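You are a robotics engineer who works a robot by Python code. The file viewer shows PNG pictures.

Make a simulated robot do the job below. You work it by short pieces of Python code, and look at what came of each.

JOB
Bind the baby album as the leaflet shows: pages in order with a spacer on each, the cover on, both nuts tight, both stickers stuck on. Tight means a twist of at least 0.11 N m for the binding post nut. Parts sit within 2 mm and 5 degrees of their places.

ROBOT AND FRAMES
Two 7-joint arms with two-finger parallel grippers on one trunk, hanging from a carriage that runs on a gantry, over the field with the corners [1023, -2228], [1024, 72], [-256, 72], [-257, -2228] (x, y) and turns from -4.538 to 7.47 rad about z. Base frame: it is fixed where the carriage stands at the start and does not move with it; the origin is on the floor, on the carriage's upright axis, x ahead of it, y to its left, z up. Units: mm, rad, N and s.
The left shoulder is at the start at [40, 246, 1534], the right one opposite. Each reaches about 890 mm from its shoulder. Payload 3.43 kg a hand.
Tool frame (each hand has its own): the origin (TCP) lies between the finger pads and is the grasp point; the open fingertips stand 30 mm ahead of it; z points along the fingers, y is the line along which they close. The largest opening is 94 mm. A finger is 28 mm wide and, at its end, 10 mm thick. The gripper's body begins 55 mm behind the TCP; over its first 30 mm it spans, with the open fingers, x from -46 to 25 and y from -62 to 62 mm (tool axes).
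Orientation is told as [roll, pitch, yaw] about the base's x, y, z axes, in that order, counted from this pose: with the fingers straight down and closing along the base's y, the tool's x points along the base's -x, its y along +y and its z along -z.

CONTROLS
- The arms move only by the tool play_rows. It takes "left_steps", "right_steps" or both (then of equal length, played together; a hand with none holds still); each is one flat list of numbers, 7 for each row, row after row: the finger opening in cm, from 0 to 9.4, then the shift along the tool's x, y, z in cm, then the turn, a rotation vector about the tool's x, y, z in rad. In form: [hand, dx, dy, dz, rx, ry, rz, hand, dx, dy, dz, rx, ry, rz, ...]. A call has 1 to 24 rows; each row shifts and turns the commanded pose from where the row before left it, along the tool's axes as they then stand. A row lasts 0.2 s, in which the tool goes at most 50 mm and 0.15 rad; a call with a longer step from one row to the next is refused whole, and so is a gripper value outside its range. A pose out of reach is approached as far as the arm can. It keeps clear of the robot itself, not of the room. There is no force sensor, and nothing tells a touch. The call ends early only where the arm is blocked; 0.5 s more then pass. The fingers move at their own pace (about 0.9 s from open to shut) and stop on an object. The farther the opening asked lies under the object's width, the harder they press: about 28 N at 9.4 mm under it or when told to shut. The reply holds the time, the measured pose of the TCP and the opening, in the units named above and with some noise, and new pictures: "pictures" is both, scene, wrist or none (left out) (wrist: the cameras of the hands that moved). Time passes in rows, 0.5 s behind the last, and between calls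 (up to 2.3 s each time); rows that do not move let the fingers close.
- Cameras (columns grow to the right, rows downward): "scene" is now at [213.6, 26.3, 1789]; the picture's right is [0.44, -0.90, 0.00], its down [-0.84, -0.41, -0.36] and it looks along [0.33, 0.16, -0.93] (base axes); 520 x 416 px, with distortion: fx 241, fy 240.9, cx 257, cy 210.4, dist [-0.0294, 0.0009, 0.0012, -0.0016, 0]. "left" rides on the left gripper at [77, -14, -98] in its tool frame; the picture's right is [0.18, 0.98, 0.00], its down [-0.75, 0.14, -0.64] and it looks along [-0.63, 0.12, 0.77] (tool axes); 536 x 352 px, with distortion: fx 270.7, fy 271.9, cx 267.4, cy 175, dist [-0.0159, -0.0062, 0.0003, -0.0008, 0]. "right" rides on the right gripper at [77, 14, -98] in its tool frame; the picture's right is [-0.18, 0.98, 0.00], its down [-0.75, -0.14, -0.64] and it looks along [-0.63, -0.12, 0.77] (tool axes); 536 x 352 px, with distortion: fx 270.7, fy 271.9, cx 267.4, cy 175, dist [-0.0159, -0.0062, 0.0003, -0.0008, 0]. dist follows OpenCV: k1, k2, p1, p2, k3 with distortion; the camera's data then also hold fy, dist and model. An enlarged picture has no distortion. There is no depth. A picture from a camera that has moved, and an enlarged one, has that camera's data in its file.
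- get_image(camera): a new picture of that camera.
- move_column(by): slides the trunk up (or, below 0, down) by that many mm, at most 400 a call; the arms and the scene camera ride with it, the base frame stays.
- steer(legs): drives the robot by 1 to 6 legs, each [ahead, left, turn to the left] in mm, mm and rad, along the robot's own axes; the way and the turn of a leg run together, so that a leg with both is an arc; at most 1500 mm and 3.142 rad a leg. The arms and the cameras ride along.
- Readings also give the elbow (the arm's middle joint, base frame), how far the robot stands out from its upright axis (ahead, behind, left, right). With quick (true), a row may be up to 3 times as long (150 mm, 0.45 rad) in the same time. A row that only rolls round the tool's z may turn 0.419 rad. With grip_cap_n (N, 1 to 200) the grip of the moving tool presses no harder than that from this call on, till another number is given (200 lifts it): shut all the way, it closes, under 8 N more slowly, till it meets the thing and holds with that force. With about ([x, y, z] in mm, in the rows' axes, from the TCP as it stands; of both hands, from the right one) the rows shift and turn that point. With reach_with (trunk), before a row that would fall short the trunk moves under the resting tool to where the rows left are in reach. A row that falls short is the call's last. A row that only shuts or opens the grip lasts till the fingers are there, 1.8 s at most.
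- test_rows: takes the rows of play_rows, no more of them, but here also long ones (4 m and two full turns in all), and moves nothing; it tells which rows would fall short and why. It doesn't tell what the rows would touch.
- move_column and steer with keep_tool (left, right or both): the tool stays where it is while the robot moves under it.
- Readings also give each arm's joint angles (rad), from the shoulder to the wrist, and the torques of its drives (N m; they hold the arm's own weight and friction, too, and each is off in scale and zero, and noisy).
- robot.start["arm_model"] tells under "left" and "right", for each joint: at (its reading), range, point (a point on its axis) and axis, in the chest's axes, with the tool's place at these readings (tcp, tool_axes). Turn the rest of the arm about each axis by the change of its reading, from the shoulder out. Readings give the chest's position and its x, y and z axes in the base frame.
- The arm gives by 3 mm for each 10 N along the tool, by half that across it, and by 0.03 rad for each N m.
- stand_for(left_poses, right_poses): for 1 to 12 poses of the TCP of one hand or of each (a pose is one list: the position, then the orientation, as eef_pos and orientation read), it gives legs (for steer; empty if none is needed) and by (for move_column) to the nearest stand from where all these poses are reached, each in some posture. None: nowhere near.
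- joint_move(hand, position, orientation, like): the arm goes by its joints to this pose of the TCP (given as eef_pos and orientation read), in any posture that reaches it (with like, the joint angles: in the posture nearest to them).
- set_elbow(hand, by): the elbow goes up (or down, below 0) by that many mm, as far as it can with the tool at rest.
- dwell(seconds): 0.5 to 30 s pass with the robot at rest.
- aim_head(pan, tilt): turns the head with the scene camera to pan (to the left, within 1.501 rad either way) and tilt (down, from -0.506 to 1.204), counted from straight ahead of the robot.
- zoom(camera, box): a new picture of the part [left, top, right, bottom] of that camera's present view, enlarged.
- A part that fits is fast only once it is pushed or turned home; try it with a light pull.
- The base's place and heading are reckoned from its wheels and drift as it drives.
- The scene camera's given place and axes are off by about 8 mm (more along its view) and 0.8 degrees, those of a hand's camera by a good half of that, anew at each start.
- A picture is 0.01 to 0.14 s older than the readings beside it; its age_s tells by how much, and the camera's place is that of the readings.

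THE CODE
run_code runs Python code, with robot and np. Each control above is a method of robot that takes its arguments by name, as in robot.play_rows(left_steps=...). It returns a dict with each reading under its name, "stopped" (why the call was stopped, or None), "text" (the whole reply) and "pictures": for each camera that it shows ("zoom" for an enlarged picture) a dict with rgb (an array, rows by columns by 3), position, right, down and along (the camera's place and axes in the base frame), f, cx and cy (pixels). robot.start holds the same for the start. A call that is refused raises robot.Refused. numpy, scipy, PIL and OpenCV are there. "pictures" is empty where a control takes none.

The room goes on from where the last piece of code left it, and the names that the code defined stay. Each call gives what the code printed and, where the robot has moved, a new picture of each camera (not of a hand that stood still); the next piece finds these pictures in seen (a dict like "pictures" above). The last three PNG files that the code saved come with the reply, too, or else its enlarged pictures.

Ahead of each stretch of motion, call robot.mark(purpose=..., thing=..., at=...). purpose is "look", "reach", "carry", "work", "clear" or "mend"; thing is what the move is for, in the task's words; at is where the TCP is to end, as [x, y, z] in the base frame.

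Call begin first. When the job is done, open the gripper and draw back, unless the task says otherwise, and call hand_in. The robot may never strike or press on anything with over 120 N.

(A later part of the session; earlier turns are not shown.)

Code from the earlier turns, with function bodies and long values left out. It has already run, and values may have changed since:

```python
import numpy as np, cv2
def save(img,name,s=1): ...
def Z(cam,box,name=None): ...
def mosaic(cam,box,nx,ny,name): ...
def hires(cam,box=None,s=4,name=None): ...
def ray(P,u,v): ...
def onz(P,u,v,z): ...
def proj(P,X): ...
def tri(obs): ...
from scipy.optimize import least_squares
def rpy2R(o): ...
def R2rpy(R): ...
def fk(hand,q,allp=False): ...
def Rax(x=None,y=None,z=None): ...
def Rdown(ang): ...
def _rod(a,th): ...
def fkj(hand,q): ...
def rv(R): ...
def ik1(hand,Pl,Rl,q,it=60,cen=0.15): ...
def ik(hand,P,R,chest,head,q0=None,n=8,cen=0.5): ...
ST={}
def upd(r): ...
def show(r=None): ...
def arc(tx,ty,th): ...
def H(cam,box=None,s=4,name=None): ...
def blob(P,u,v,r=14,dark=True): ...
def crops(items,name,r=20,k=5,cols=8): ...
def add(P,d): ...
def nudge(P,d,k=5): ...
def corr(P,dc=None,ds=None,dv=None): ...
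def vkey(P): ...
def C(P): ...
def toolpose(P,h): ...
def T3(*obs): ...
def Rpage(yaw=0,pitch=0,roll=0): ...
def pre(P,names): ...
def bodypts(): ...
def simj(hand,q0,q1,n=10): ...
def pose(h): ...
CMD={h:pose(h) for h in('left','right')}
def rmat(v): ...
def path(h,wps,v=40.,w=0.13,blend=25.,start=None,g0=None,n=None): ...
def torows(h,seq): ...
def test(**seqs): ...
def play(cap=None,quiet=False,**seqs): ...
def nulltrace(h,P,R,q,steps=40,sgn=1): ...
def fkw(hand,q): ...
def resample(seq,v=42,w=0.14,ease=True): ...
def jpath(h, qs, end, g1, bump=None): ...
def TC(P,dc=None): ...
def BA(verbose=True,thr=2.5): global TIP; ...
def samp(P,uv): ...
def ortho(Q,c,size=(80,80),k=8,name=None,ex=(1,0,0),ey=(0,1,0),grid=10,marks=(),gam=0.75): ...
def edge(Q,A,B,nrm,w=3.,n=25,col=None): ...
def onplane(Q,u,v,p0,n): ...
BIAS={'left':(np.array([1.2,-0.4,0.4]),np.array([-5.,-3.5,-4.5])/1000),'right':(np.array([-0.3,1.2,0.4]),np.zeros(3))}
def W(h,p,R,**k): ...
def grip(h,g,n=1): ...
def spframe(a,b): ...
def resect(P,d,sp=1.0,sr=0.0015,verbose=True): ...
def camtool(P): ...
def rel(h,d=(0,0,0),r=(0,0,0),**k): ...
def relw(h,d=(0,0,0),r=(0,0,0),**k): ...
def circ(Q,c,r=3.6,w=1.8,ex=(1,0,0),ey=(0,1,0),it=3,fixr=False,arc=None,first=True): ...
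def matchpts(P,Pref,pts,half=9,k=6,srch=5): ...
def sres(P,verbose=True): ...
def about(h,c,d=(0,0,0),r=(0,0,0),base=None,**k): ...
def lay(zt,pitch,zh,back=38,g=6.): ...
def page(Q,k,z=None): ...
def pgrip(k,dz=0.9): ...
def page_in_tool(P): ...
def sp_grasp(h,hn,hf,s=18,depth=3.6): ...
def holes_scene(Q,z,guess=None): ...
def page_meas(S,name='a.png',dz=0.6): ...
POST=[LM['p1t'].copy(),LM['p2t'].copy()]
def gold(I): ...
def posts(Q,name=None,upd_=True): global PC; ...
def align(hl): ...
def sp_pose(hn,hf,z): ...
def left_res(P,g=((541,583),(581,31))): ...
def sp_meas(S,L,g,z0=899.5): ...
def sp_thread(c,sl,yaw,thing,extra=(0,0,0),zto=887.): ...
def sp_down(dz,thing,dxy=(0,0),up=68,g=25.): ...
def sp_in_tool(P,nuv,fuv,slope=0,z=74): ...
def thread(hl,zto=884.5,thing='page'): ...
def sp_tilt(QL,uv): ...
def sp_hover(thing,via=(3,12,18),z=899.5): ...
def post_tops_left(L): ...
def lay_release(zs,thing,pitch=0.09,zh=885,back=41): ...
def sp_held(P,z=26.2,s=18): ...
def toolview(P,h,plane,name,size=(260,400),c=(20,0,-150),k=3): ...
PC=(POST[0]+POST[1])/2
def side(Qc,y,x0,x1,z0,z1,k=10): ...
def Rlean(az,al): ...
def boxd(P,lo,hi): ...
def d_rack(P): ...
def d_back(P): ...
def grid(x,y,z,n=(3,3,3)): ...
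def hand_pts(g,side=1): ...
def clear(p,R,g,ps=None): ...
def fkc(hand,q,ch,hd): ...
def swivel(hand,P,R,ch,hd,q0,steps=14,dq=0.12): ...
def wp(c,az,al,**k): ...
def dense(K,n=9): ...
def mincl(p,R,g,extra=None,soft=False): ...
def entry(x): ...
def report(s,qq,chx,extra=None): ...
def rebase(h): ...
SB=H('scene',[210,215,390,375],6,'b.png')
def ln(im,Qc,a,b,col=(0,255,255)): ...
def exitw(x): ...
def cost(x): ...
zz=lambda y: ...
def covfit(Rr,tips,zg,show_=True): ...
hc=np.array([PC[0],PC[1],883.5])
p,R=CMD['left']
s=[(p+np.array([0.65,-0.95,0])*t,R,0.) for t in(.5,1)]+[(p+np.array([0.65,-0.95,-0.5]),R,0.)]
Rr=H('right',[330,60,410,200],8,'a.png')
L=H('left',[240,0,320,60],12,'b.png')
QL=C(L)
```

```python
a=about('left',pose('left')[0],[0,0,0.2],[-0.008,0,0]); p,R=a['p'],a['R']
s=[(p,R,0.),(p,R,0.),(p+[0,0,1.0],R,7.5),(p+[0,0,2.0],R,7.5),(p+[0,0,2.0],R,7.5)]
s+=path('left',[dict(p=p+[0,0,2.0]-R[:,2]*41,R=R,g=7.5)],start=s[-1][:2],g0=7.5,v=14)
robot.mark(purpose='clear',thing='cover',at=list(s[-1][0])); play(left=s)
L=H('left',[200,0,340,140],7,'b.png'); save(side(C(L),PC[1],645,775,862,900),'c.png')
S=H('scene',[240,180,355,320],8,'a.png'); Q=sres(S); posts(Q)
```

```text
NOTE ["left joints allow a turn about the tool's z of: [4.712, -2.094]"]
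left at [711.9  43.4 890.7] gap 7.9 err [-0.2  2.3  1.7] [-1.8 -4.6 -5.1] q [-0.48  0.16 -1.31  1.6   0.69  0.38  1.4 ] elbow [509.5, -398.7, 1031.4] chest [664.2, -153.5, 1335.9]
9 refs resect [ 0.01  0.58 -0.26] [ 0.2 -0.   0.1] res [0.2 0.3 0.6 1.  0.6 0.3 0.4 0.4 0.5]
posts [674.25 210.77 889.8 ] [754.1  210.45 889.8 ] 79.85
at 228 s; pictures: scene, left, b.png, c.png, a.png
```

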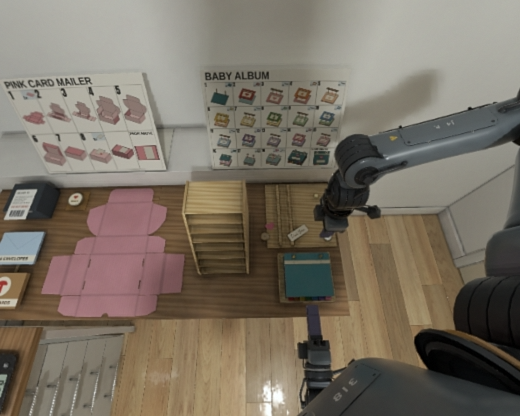

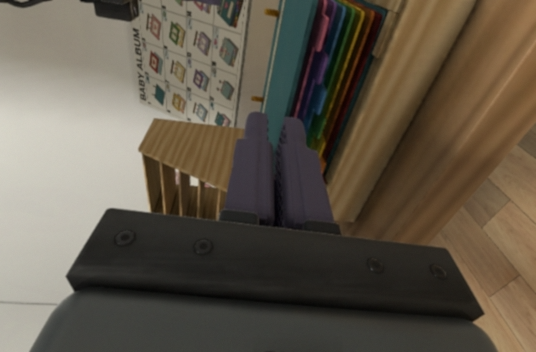

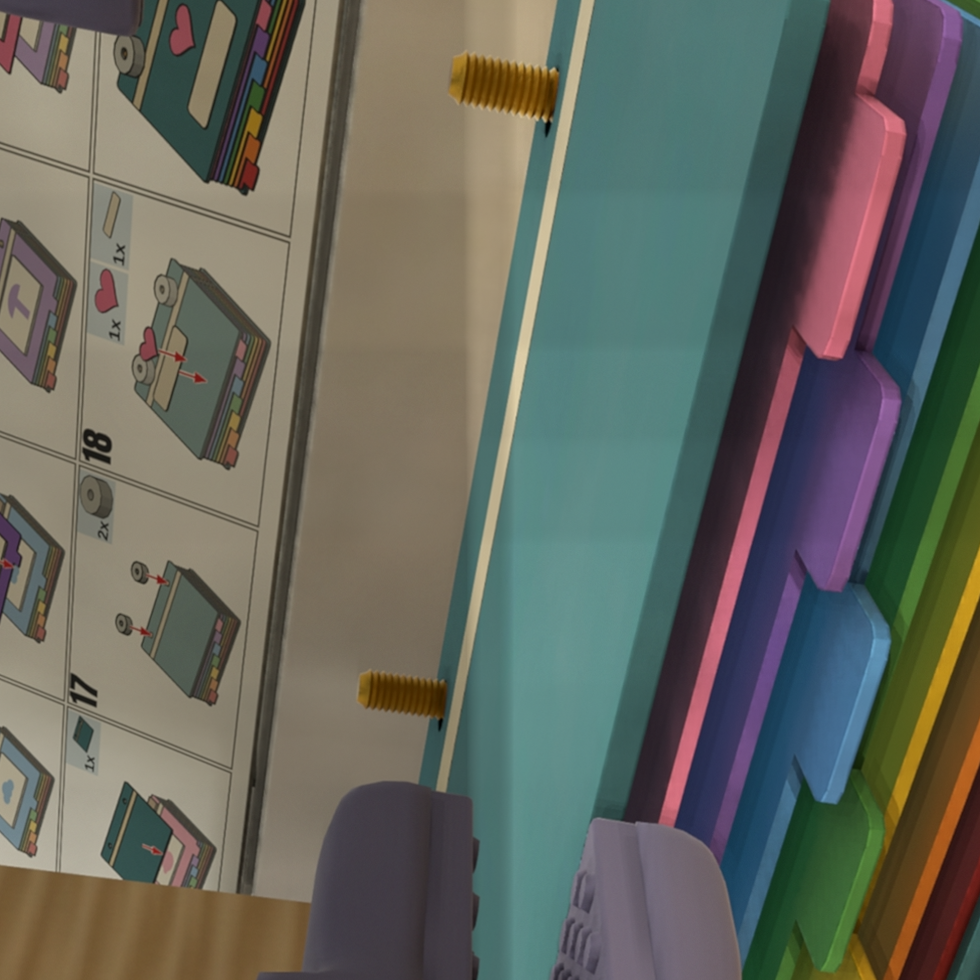

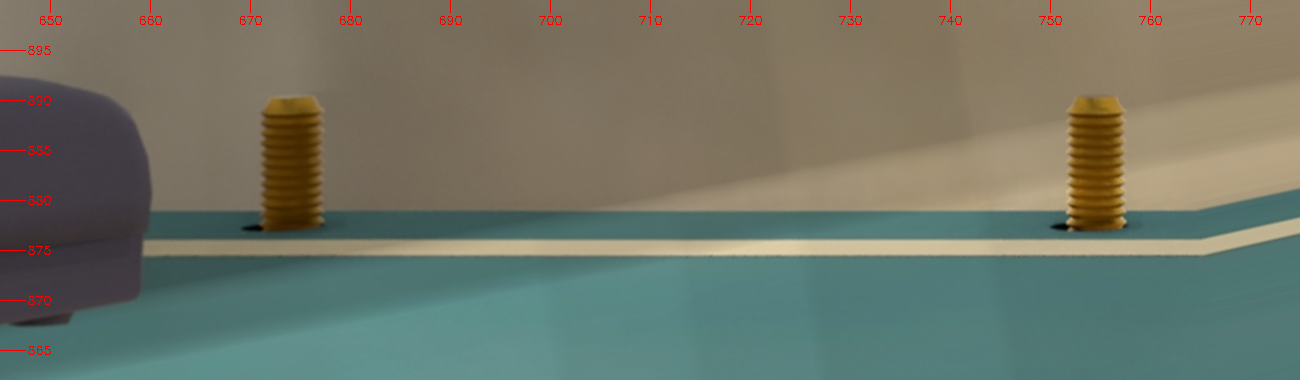

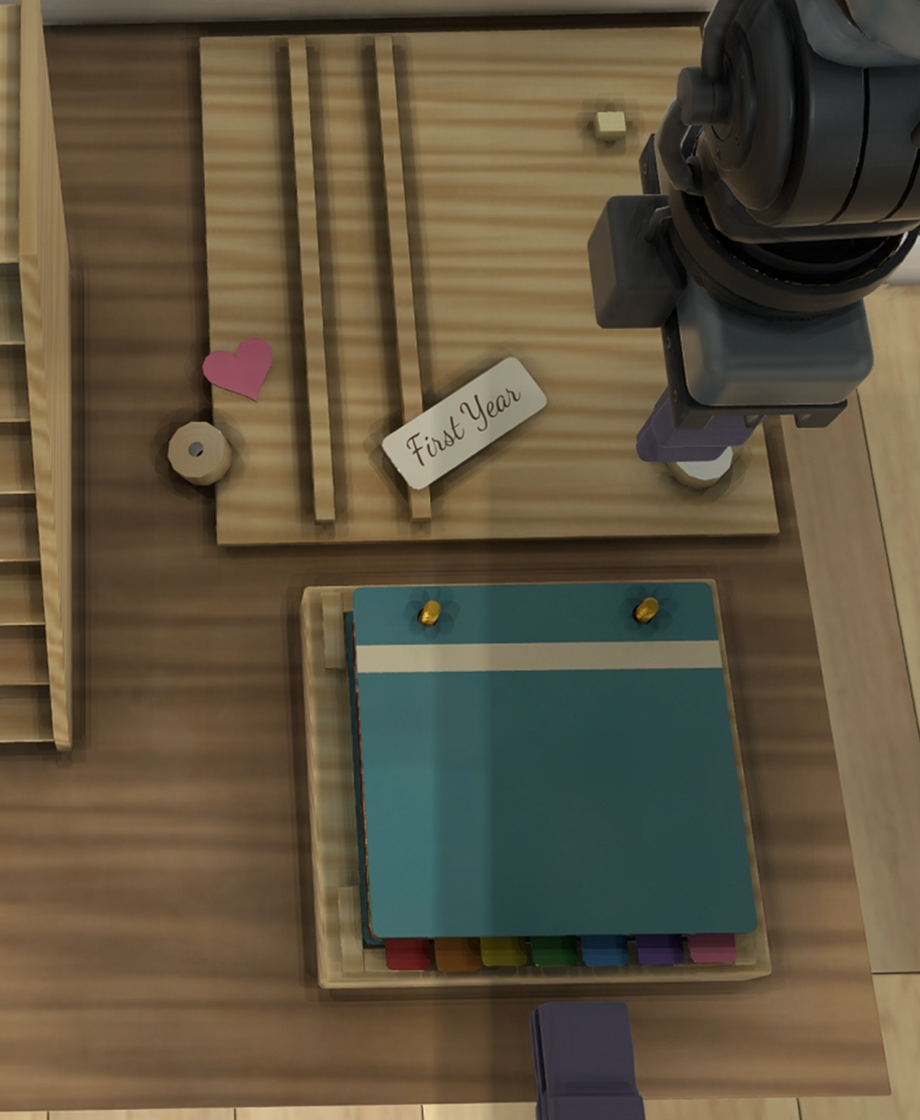

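```python
Rr=H('right',[205,0,425,200],5); Qr=resect(Rr,{tuple(POST[1]):((355/8+330-205)*5,(238/8+60)*5),tuple(POST[0]):((303/8+330-205)*5,(955/8+60)*5)})
QB=resect(SB,{(419.2,366.2,1038.8):(176,138),(499.1,366.3,1038.8):(376,134),(375.1,149.5,803.8):(117,718),(673.45,209.5,889.8):(766,570),(753.4,209.6,889.8):(944,567)})
for z in(816.2,816.7):
    print(z,circ(Qr,np.array([803.1,291.7,z]),r=3.2,w=1.5),circ(QB,np.array([803.1,291.7,z]),r=3.2,w=1.5))
save(np.hstack([ortho(Qc,[803.1,291.7,816.7],(36,36),16,grid=0,marks=[(803.1,291.7,816.7,12)]) for Qc in(Qr,QB)]),'a.png')
NZ=H('right',[222,0,266,36],20,'b.png')
tq=[robot.get_image(camera='left').get('right_joint torques') for i in range(6)]; print(tq)
```

```text
resect [ 0.67  0.36 -1.78] [ 0.2 -0.4  0.6] res [0.7 0.7]
resect [ 0.36 -0.12  0.09] [ 0.6 -0.2  2.4] res [0.4 1.4 1.8 1.2 1.9]
816.2 (array([802.776, 292.615, 816.2  ]), 3.3, 0.01) (array([803.58, 292.86, 816.2 ]), 3.23, 0.05)
816.7 (array([802.848, 292.556, 816.7  ]), 3.29, 0.01) (array([803.356, 292.781, 816.7  ]), 3.23, 0.06)
[None, None, None, None, None, None]
at 228 s; pictures: a.png, b.png
```

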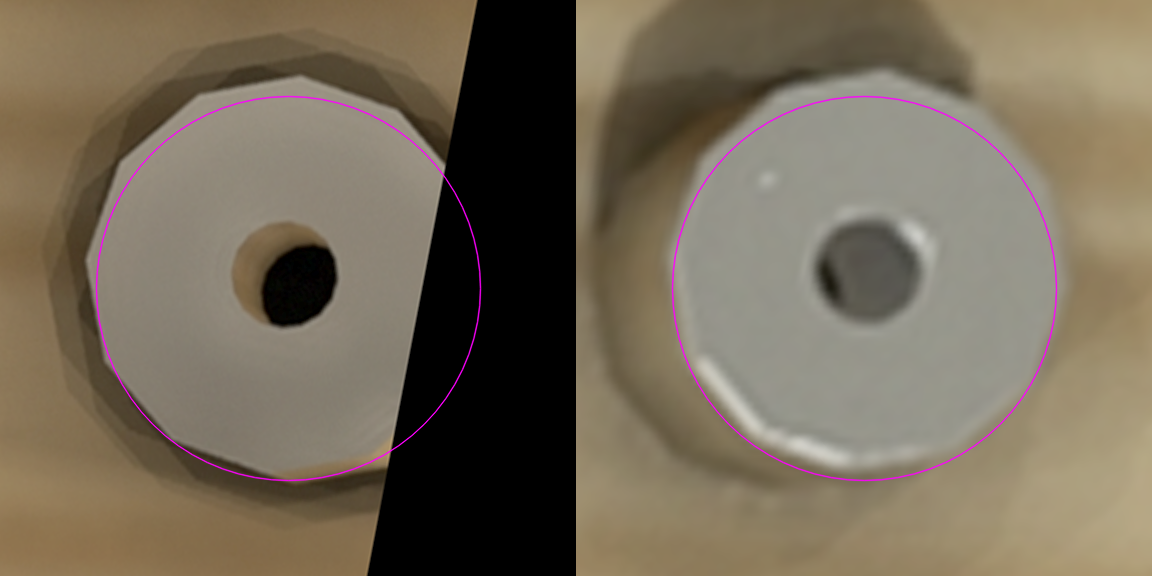

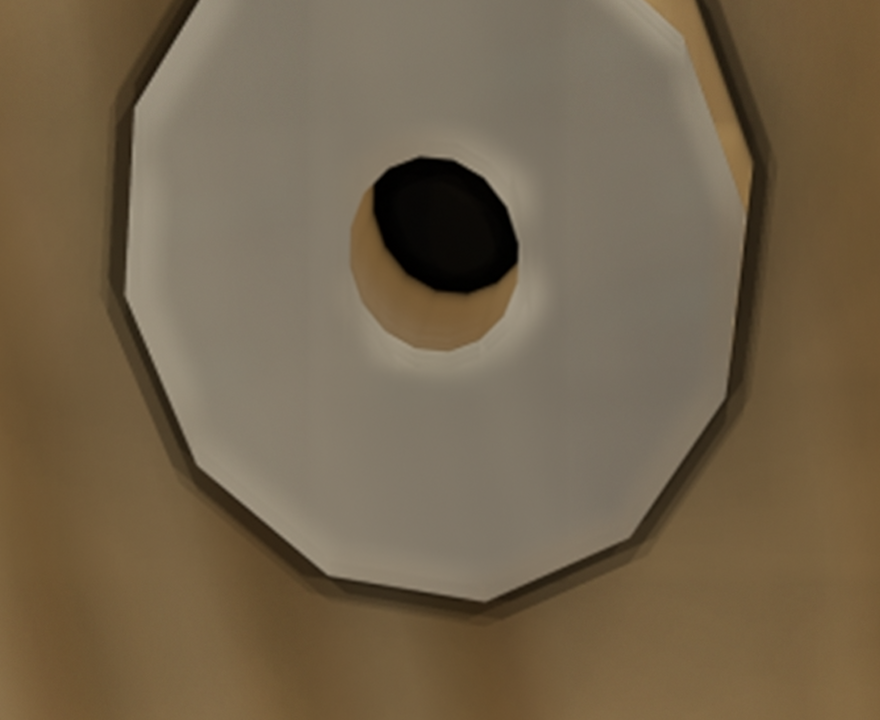

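```python
NA=np.array([803.0,292.6,816.9]); azA=np.radians(131)
BIAS['right']=(np.array([0.2,0.4,0.8]),np.array([0.004,0.004,-0.001]))
tA=np.array([NA[0],NA[1],838.5])
s=path('right',[W('right',[785,288,925],Rdown(azA/2),g=38,b=20),W('right',tA+[0,0,36],Rdown(azA),g=38)],w=0.142)
r=test(right=s)
if 'short' not in r['text']:
    robot.mark(purpose='reach',thing='right nut',at=list(tA)); play(right=s)
    Rr=H('right',[210,50,330,170],7,'a.png'); print(ST['right_joint torques'])
```

```text
18 rows: every row is in reach
NOTE ["right joints allow a turn about the tool's z of: [4.014, -2.094]"]
right at [803.  294.5 874.7] gap 38.9 err [0.2 2.3 1. ] [6.8 3.8 0.2] q [ 1.4   1.33 -2.12  2.12 -0.95 -0.39 -0.98] elbow [1044.8, 293.7, 1297.9] chest [664.3, -153.7, 1335.8]
[8.42, 1.75, 4.21, 3.48, -0.09, 0.04, 0.1]
at 233 s; pictures: scene, right, a.png
```

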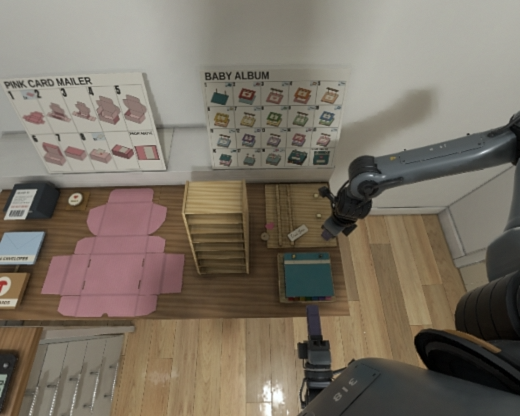

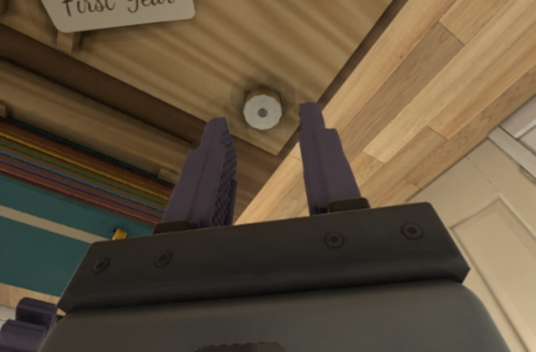

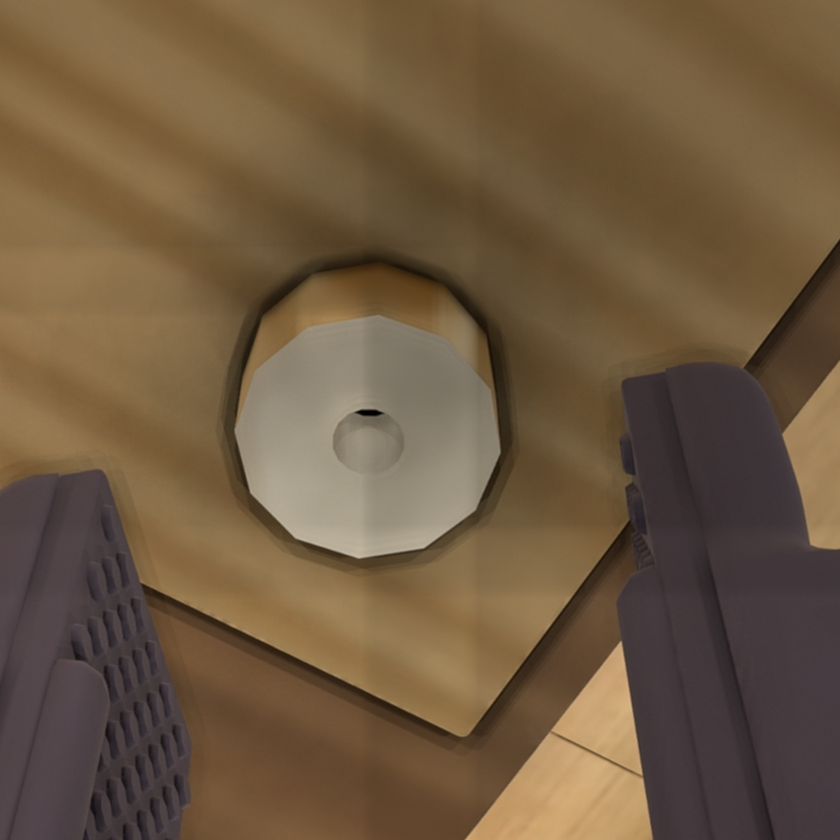

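```python
NR=12.45
def nutpts(x,h=0.,R_=None):
    "x: centre of the top face, rotation vector (tool frame, z down). h: depth under the top face"
    a=np.radians(15+30*np.arange(12)); return x[:3]+np.c_[NR*np.cos(a),NR*np.sin(a),h+0*a]@rmat(x[3:6]).T
def nutfit(T,top,bot=(),x0=(0,0,57,0,0,0),h=12.6,tilt_sd=0.01,hole=None):
    x=np.array(x0,float); top=np.array(top,float); bot=np.array(bot,float).reshape(-1,2)
    def f(y):
        x=y[:6]; a=proj(T,nutpts(x)); b=proj(T,nutpts(x,y[6])); r=[a[np.linalg.norm(a-u,axis=1).argmin()]-u for u in top]+[b[np.linalg.norm(b-u,axis=1).argmin()]-u for u in bot]
        if hole is not None: r.append(proj(T,x[:3])-hole)
        return np.r_[np.ravel(r),x[3:5]/tilt_sd,(y[6]-h)/0.5]
    s=least_squares(f,np.r_[x,h],loss='soft_l1'); print('nut',s.x.round(3),'res',np.linalg.norm(s.fun[:-3].reshape(-1,2),axis=1).round(1)); return s.x
T=TC(Rr); c=onplane(T,368,441,[0,0,57.5],[0,0,1.]); print(c,circ(T,c,r=3.3,w=1.))
x=nutfit(T,[(379,316),(500,455),(478,510),(425,549),(360,558),(296,539),(252,492),(236,430),(308,328)],[(381,263),(446,287),(313,273)],x0=(*c,0,0,0))
im=Rr['rgb'].copy()
for h in(0,x[6]): cv2.polylines(im,[proj(T,nutpts(x,h)).round().astype(np.int32)],True,(255,0,255),1)
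save(im[200:620,160:580].repeat(2,0).repeat(2,1),'a.png')
p,R=pose('right'); print(R.T@(NA-p))
```

```text
[-1.83  -2.752 57.5  ] (array([-1.908, -2.77 , 57.5  ]), 3.33, 0.03)
nut [-2.25  -2.759 57.971 -0.006 -0.004  0.008 11.888] res [0.2 2.  1.8 0.8 0.5 1.  1.  1.8 0.5 0.5 1.6 1.8]
[-1.548 -1.364 57.794]
at 233 s; pictures: a.png
```

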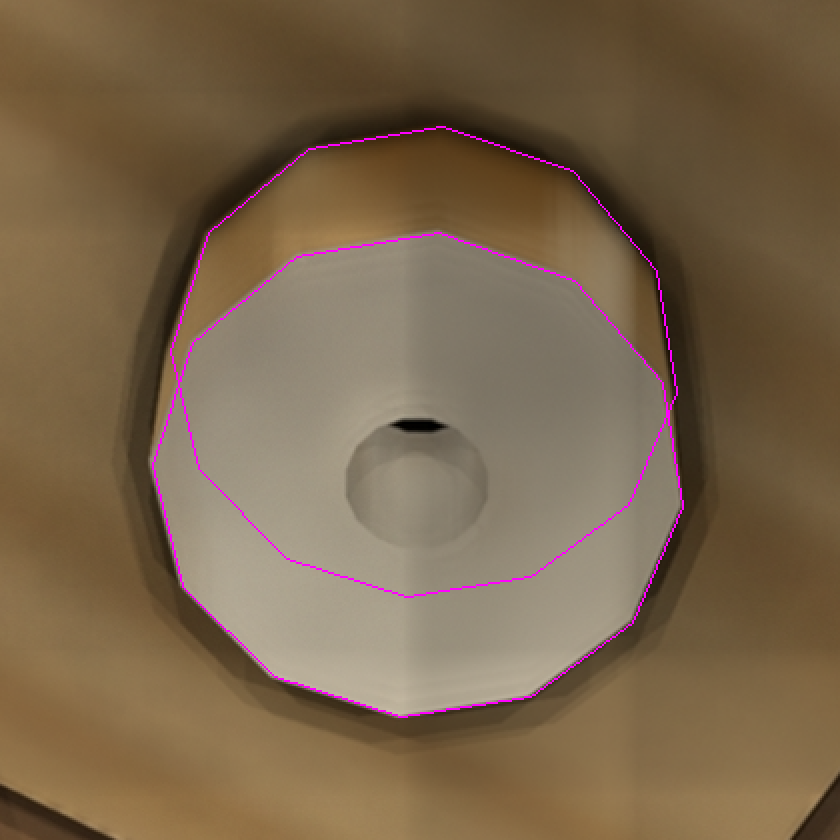

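```python
s=path('right',[rel('right',[-2.0,-2.77,14],[0,0,0.008],g=34,v=14,b=6),rel('right',[-2.0,-2.77,36.6],[0,0,0.008],g=34,v=14)]); p,R,_=s[-1]
s+=[(p,R,0.)]
robot.mark(purpose='reach',thing='right nut',at=list(p)); play(right=s,cap=10)
Rr=H('right',[225,85,305,175],10,'a.png'); print(ST['right_joint torques'])
T=TC(Rr)
for z in(20.8,21.3,21.8): print(z,circ(T,np.array([0,0,z]),r=3.3,w=1.4))
```

```text
NOTE ["right joints allow a turn about the tool's z of: [4.014, -2.094]"]
right at [803.  291.3 836.6] gap 24.6 err [ 0.8  2.6 -0.5] [ 7.6  4.4 -1.8] q [ 1.3   1.26 -2.14  2.04 -0.84 -0.42 -1.01] elbow [1025.0, 303.2, 1286.7] chest [664.2, -153.6, 1335.8]
[8.51, 2.71, 3.44, 4.15, -0.12, 0.04, 0.18]
20.8 (array([ 0.173,  0.088, 20.8  ]), 3.34, 0.03)
21.3 (array([-0.148,  0.024, 21.3  ]), 3.36, 0.03)
21.8 (array([-0.468, -0.042, 21.8  ]), 3.37, 0.02)
at 236 s; pictures: scene, right, a.png
```

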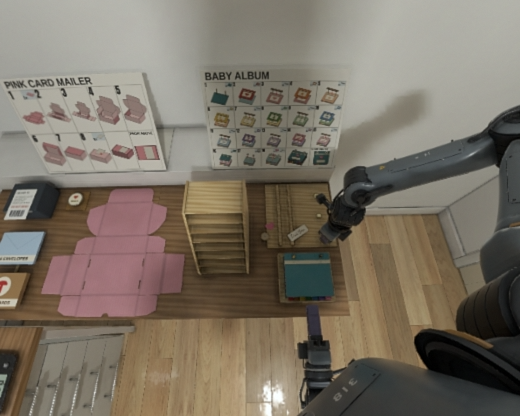

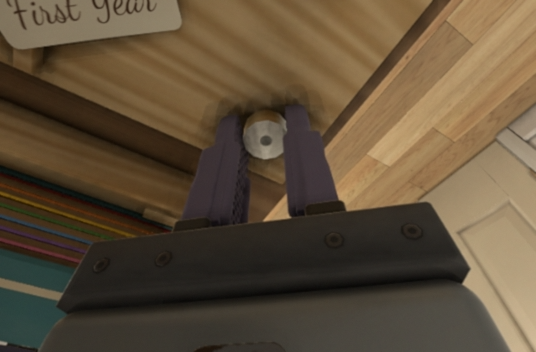

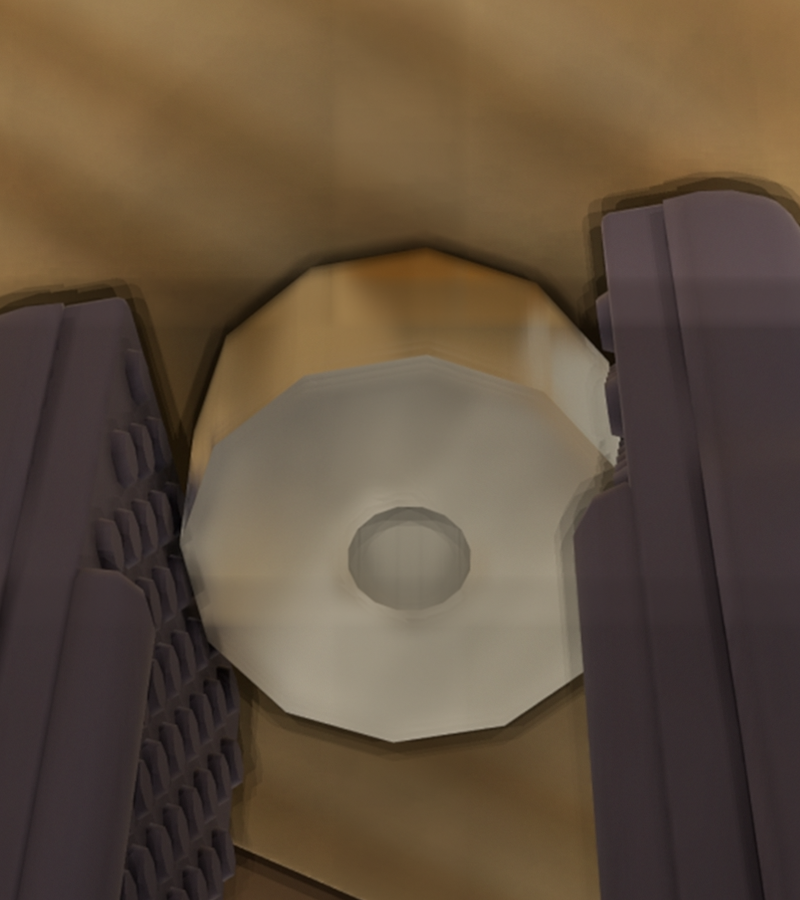

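```python
x=nutfit(T,[(427,355),(305,376),(213,447),(180,540),(286,710),(394,742),(506,726)],[(426,248),(310,268),(224,334),(538,283)],x0=(0,0,21.3,0,0,0),h=12,hole=(409,557))
BIAS['right']=(np.array([0.3,1.6,0.6]),np.array([0.005,0.004,-0.001]))
az1=4.3; hv=np.array([POST[1][0],POST[1][1]-1.0,896+33.3+1.0])
s=path('right',[W('right',[800,287,875],Rdown(azA+0.55),b=20),W('right',[778,248,938],Rdown(azA+1.3),b=25),W('right',hv+[0,3,7],Rdown(az1-0.15),b=5),W('right',hv,Rdown(az1))],w=0.138)
rows=np.array(torows('right',s)).reshape(-1,7); print(np.linalg.norm(rows[:,4:],axis=1).max()); print([(a-[0,0,33.3]).round().tolist() for a,b,_ in s])
r=test(right=s)
if 'short' not in r['text']:
    robot.mark(purpose='carry',thing='right nut',at=list(hv)); play(right=s)
    Rr=H('right',[215,50,315,175],8,'a.png'); L=H('left',[220,0,320,60],10,'b.png'); print(ST['right_joint torques'])
```

```text
nut [ 0.354  0.163 20.529  0.004  0.007 -0.001 11.669] res [0.3 1.  0.6 4.3 1.3 0.8 1.9 0.8 0.9 2.4 0.7 1.8]
0.1461512143904515
[[802.0, 288.0, 808.0], [801.0, 288.0, 817.0], [801.0, 287.0, 827.0], [799.0, 284.0, 837.0], [797.0, 281.0, 847.0], [794.0, 276.0, 857.0], [790.0, 269.0, 868.0], [786.0, 262.0, 879.0], [783.0, 255.0, 889.0], [778.0, 248.0, 897.0], [773.0, 240.0, 902.0], [768.0, 231.0, 904.0], [762.0, 223.0, 904.0], [756.0, 214.0, 903.0], [754.0, 209.0, 900.0], [754.0, 208.0, 896.0]]
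16 rows: every row is in reach
NOTE ["right joints allow a turn about the tool's z of: [5.411, -0.524]"]
right at [753.8 211.1 930. ] gap 24.6 err [-0.1  3.3  0.3] [ 4.5  5.3 -2.4] q [ 1.5   1.16 -2.14  2.42 -1.14 -0.48 -2.51] elbow [993.6, 325.1, 1310.9] chest [664.1, -153.6, 1335.7]
[8.58, 0.9, 2.72, 4.83, -0.06, 0.04, 0.11]
at 239 s; pictures: scene, right, a.png, b.png
```

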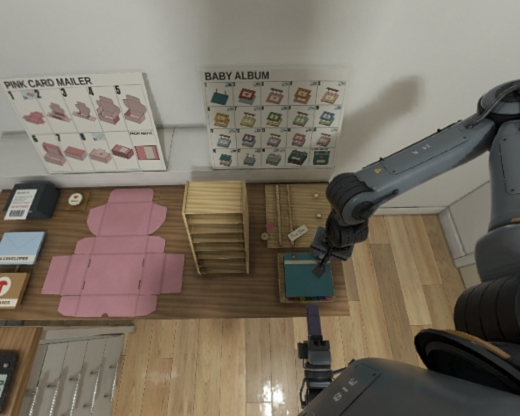

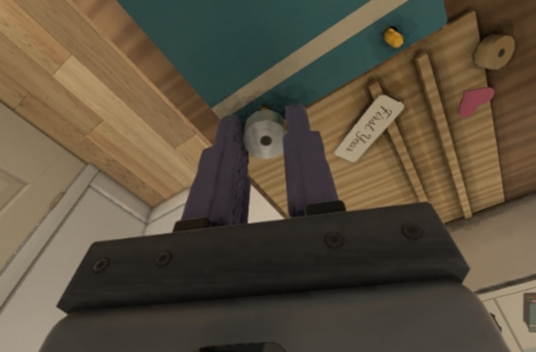

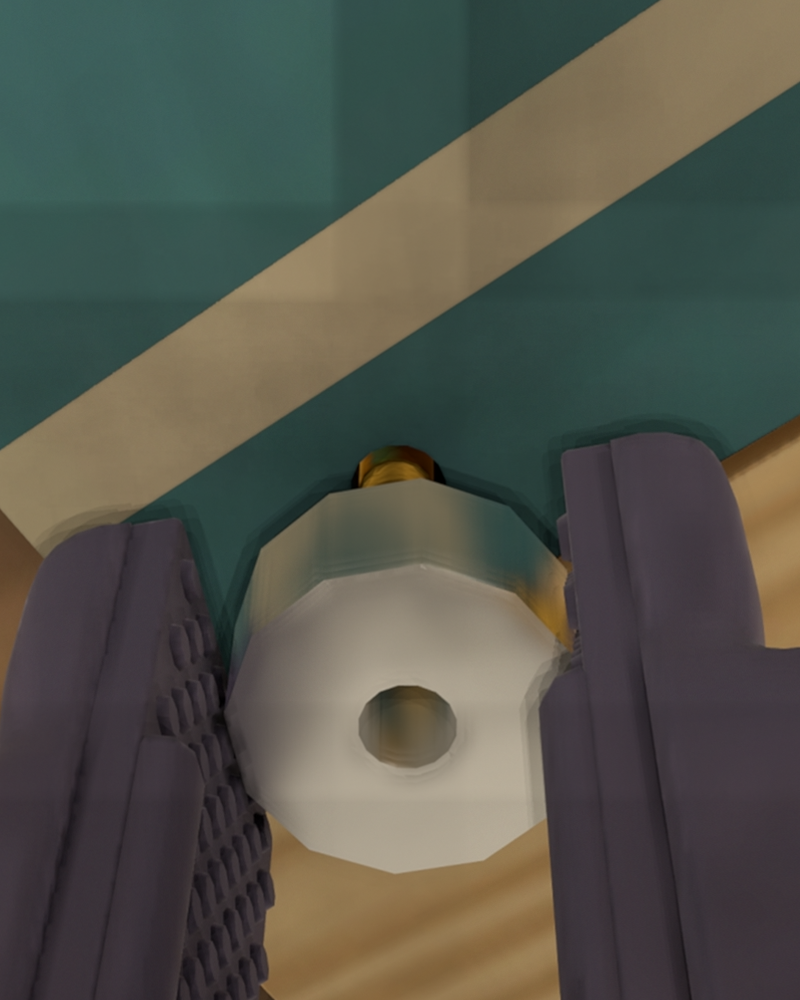

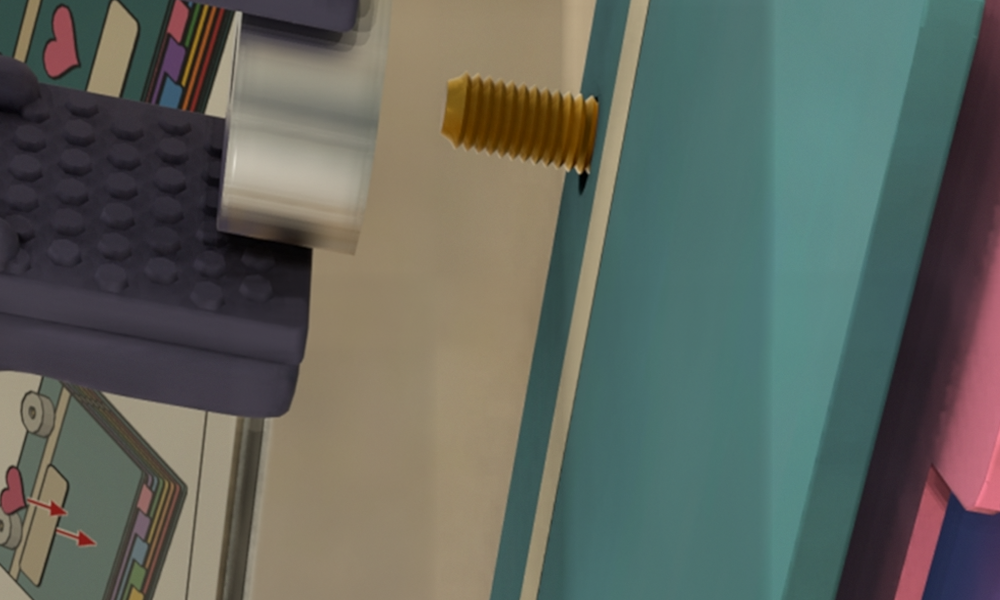

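```python
L2=H('left',[200,0,340,140],7); QL=resect(L2,{tuple(POST[1]):((443/10+220-200)*7,10.9*7),tuple(POST[0]):(358,690)})
save(side(QL,POST[1][1],735,772,872,912,k=22),'a.png')
RP=H('right',[370,15,415,60],16,'b.png')
R5=H('right',[200,0,450,170],5,'c.png')
```

```text
resect [-0.36  1.99 -0.51] [-0.2  0.2 -0.2] res [0.7 1. ]
at 239 s; pictures: a.png, b.png, c.png
```

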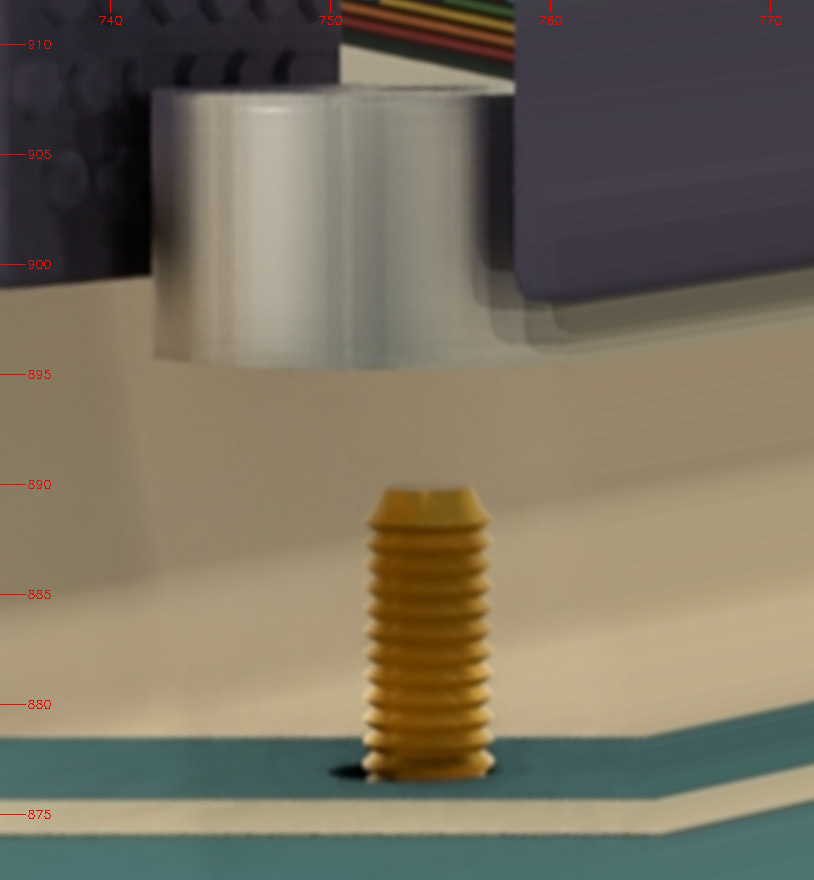

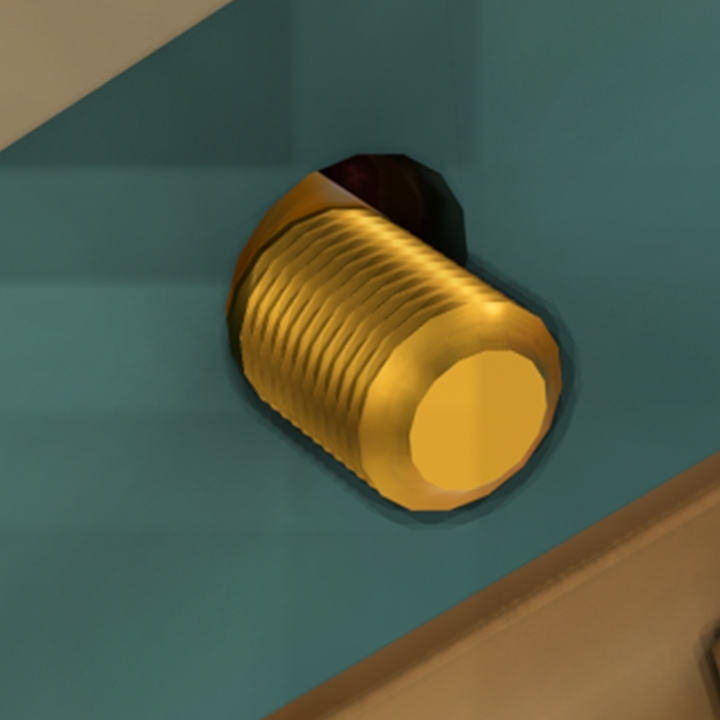

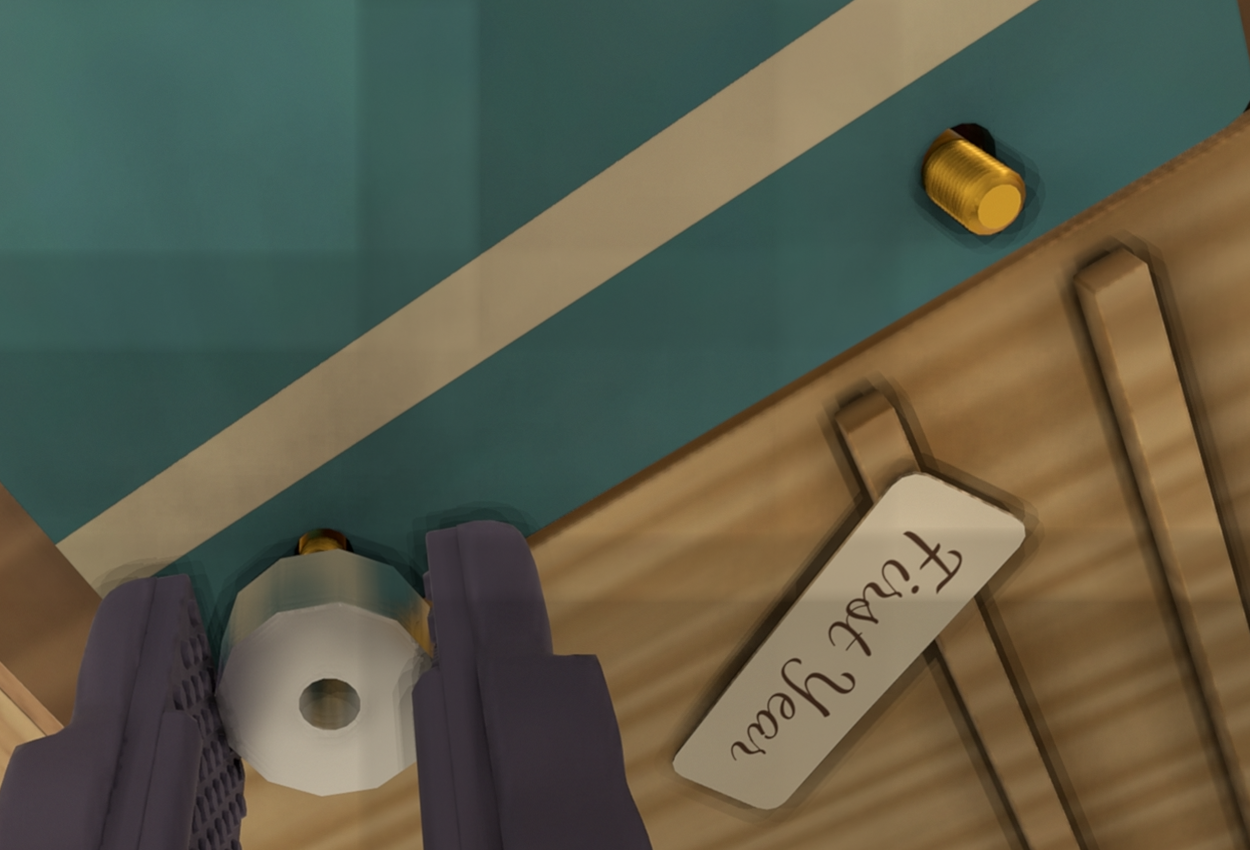

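```python
p,R=pose('right'); T=TC(RP); T5=TC(R5); NT=np.array([0.25,0.12,20.7])
e=edge(T5,onplane(T5,200,552,[0,0,51.6],[0,0,1.]),onplane(T5,1000,22,[0,0,51.6],[0,0,1.]),[1.,0,0],w=2,n=60); d=e[1]-e[0]; d/=np.linalg.norm(d); print('stripe dir',d,e[2],'by hand',R.T@(POST[0]-POST[1])/80)
for z in(38.2,38.7,39.2):
    c=circ(T,onplane(T,478,421,[0,0,z],[0,0,1.]),r=2.0,w=.5); o=c[0]-80*d-NT; o[2]=0; print(z,c,'right post from nut: tool',o,'world',R@o)
save(ortho(TC(Rr),[0,0,50.7],(16,16),40,grid=0,marks=[(0.25,0.12,50.7,3.0)]),'a.png')
```

```text
stripe dir [0.398 0.917 0.   ] 0.01 by hand [0.398 0.917 0.001]
38.2 (array([33.139, 72.052, 38.2  ]), 2.08, 0.17) right post from nut: tool [ 1.045 -1.457  0.   ] world [ 0.914 -1.543 -0.   ]
38.7 (array([32.955, 72.232, 38.7  ]), 2.08, 0.13) right post from nut: tool [ 0.861 -1.277  0.   ] world [ 0.823 -1.302 -0.   ]
39.2 (array([32.79 , 72.432, 39.2  ]), 2.09, 0.14) right post from nut: tool [ 0.696 -1.078  0.   ] world [ 0.707 -1.071 -0.   ]
at 239 s; pictures: a.png
```

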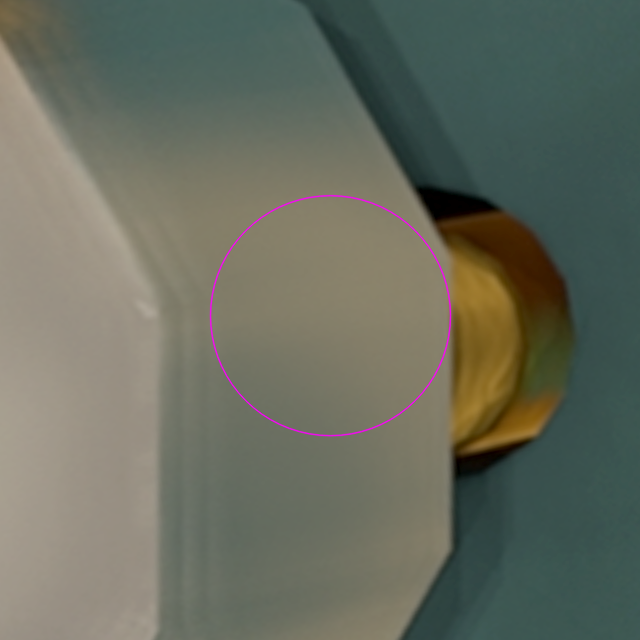

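```python
d=np.array([0.4,-1.2,0])
s=path('right',[relw('right',d+[0,0,-2],t=1.3,b=0),relw('right',d+[0,0,-8.6],v=4)])
robot.mark(purpose='carry',thing='right nut',at=list(s[-1][0])); play(right=s)
def nutside(k,name='a.png'):
    L2=H('left',[200,0,340,140],7); QL=C(L2); x=POST[k][0]; im=side(QL,POST[k][1],x-22,x+14,872,908,k=22); save(im,name); return QL
QL=nutside(1); print(ST['right_joint torques'])
Rr=H('right',[225,85,305,175],8,'b.png')
```

```text
NOTE ["right joints allow a turn about the tool's z of: [5.411, -0.524]"]
right at [752.7 209.5 919.7] gap 24.6 err [-1.6  2.9 -1.4] [ 4.1  4.4 -4.4] q [ 1.5   1.14 -2.17  2.4  -1.1  -0.5  -2.53] elbow [988.2, 327.0, 1306.1] chest [664.2, -153.7, 1336.1]
[9.14, 0.83, 4.38, 5.27, 0.04, -0.05, 0.09]
at 240 s; pictures: scene, right, a.png, b.png
```

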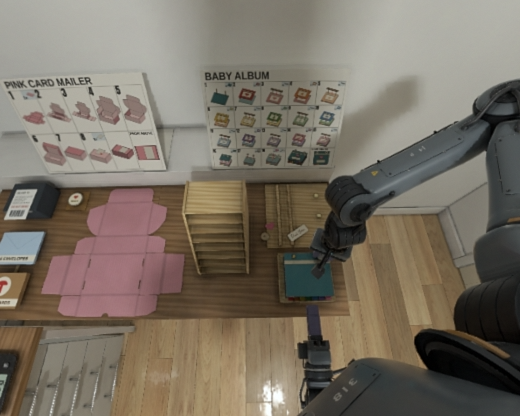

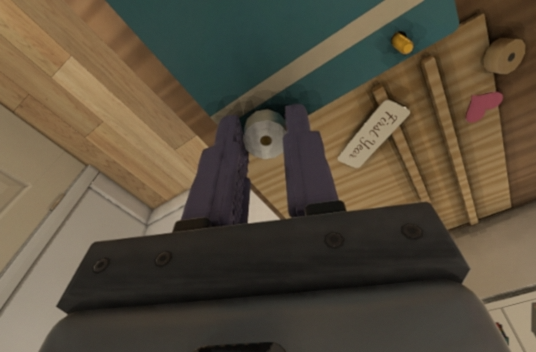

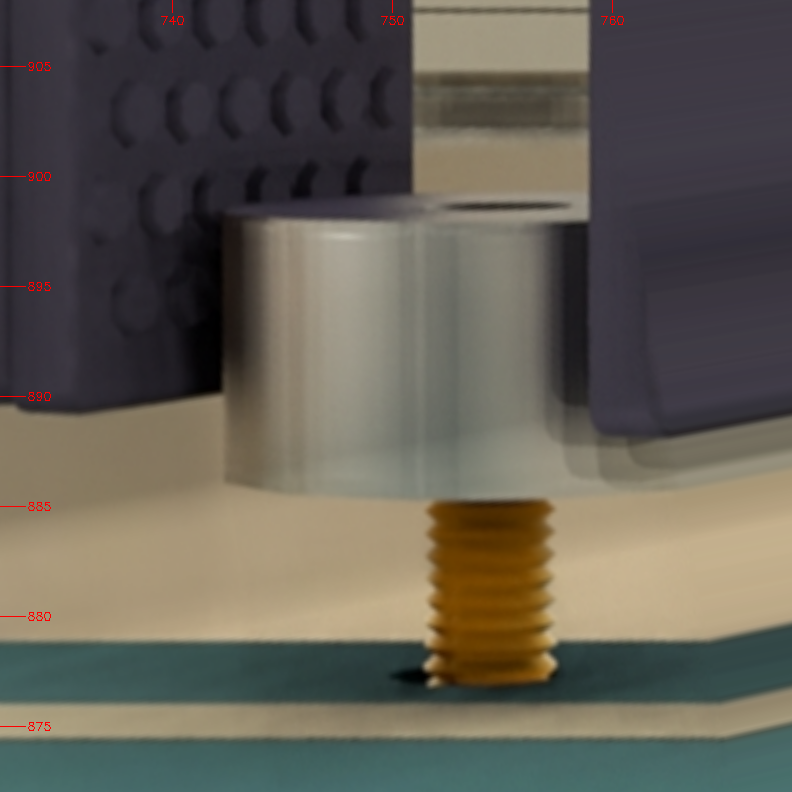

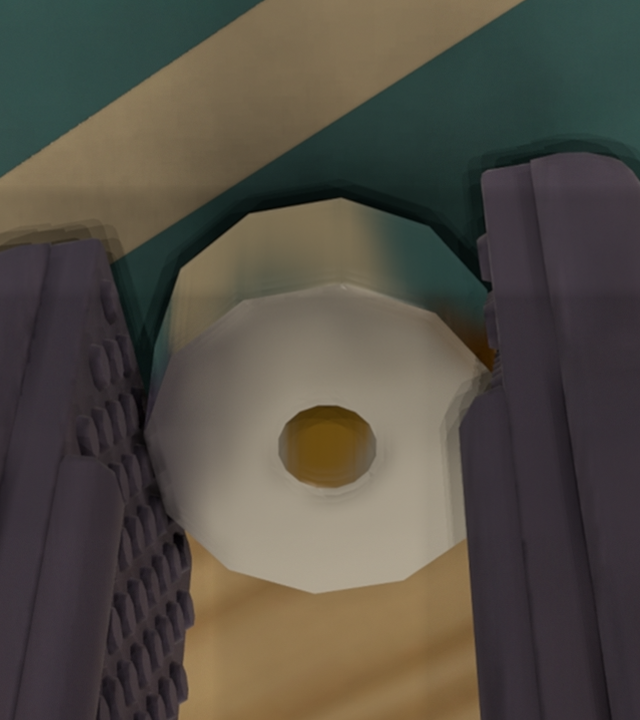

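```python
s=path('right',[relw('right',[0,0,-2.5],v=2.5)])
robot.mark(purpose='work',thing='right nut',at=list(s[-1][0])); play(right=s)
QL=nutside(1); print(ST['right_joint torques'])
```

```text
NOTE ["right joints allow a turn about the tool's z of: [5.411, -0.524]"]
right at [754.7 210.4 920.3] gap 24.6 err [0.4 3.8 1.7] [ 4.9  6.2 -5.4] q [ 1.49  1.14 -2.17  2.39 -1.09 -0.5  -2.54] elbow [990.4, 328.2, 1306.3] chest [664.2, -153.6, 1336.1]
[7.93, 0.0, 3.25, 4.07, 0.04, -0.07, 0.09]
at 241 s; pictures: scene, a.png
```

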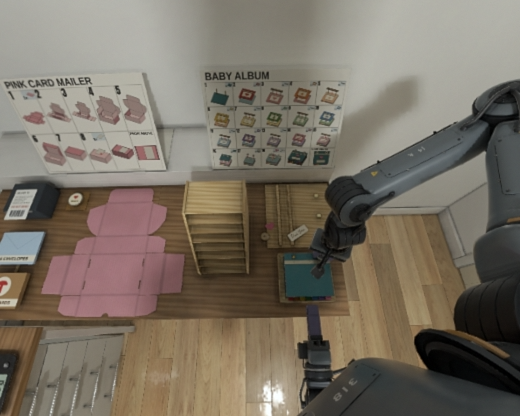

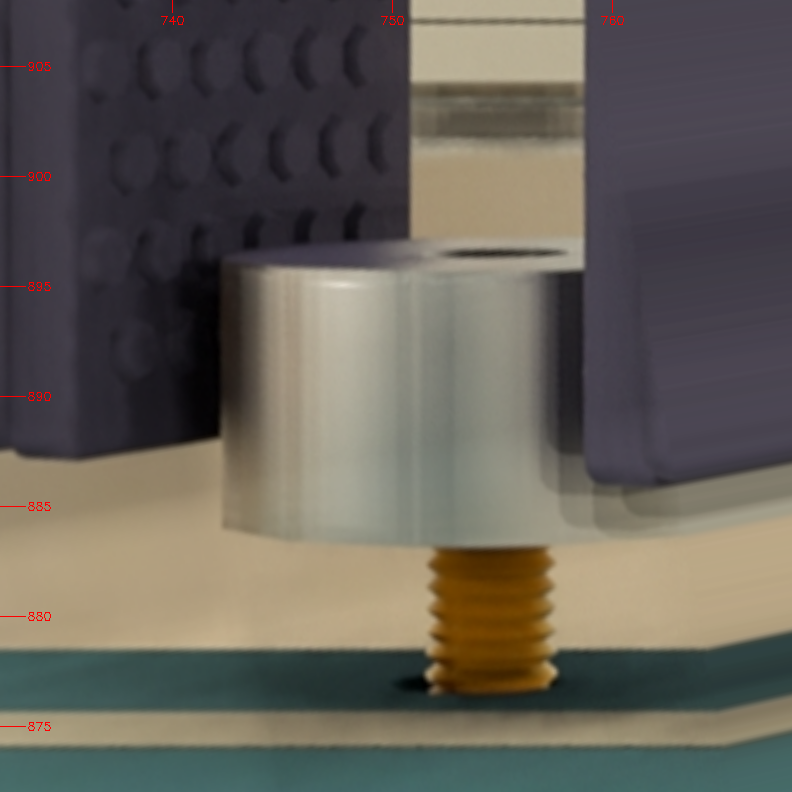

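```python
s=path('right',[relw('right',[0,0,-4],v=2.5)])
robot.mark(purpose='work',thing='right nut',at=list(s[-1][0])); play(right=s)
QL=nutside(1); print(ST['right_joint torques'])
```

```text
NOTE ["right joints allow a turn about the tool's z of: [5.585, -0.524]"]
right at [753.6 209.5 915.9] gap 24.6 err [-0.7  2.9  1.3] [ 6.7  5.4 -5.4] q [ 1.48  1.14 -2.18  2.39 -1.08 -0.51 -2.54] elbow [982.9, 327.3, 1306.1] chest [664.3, -153.4, 1336.1]
[8.03, -0.01, 3.35, 6.17, 0.12, 0.19, 0.26]
at 242 s; pictures: scene, right, a.png
```

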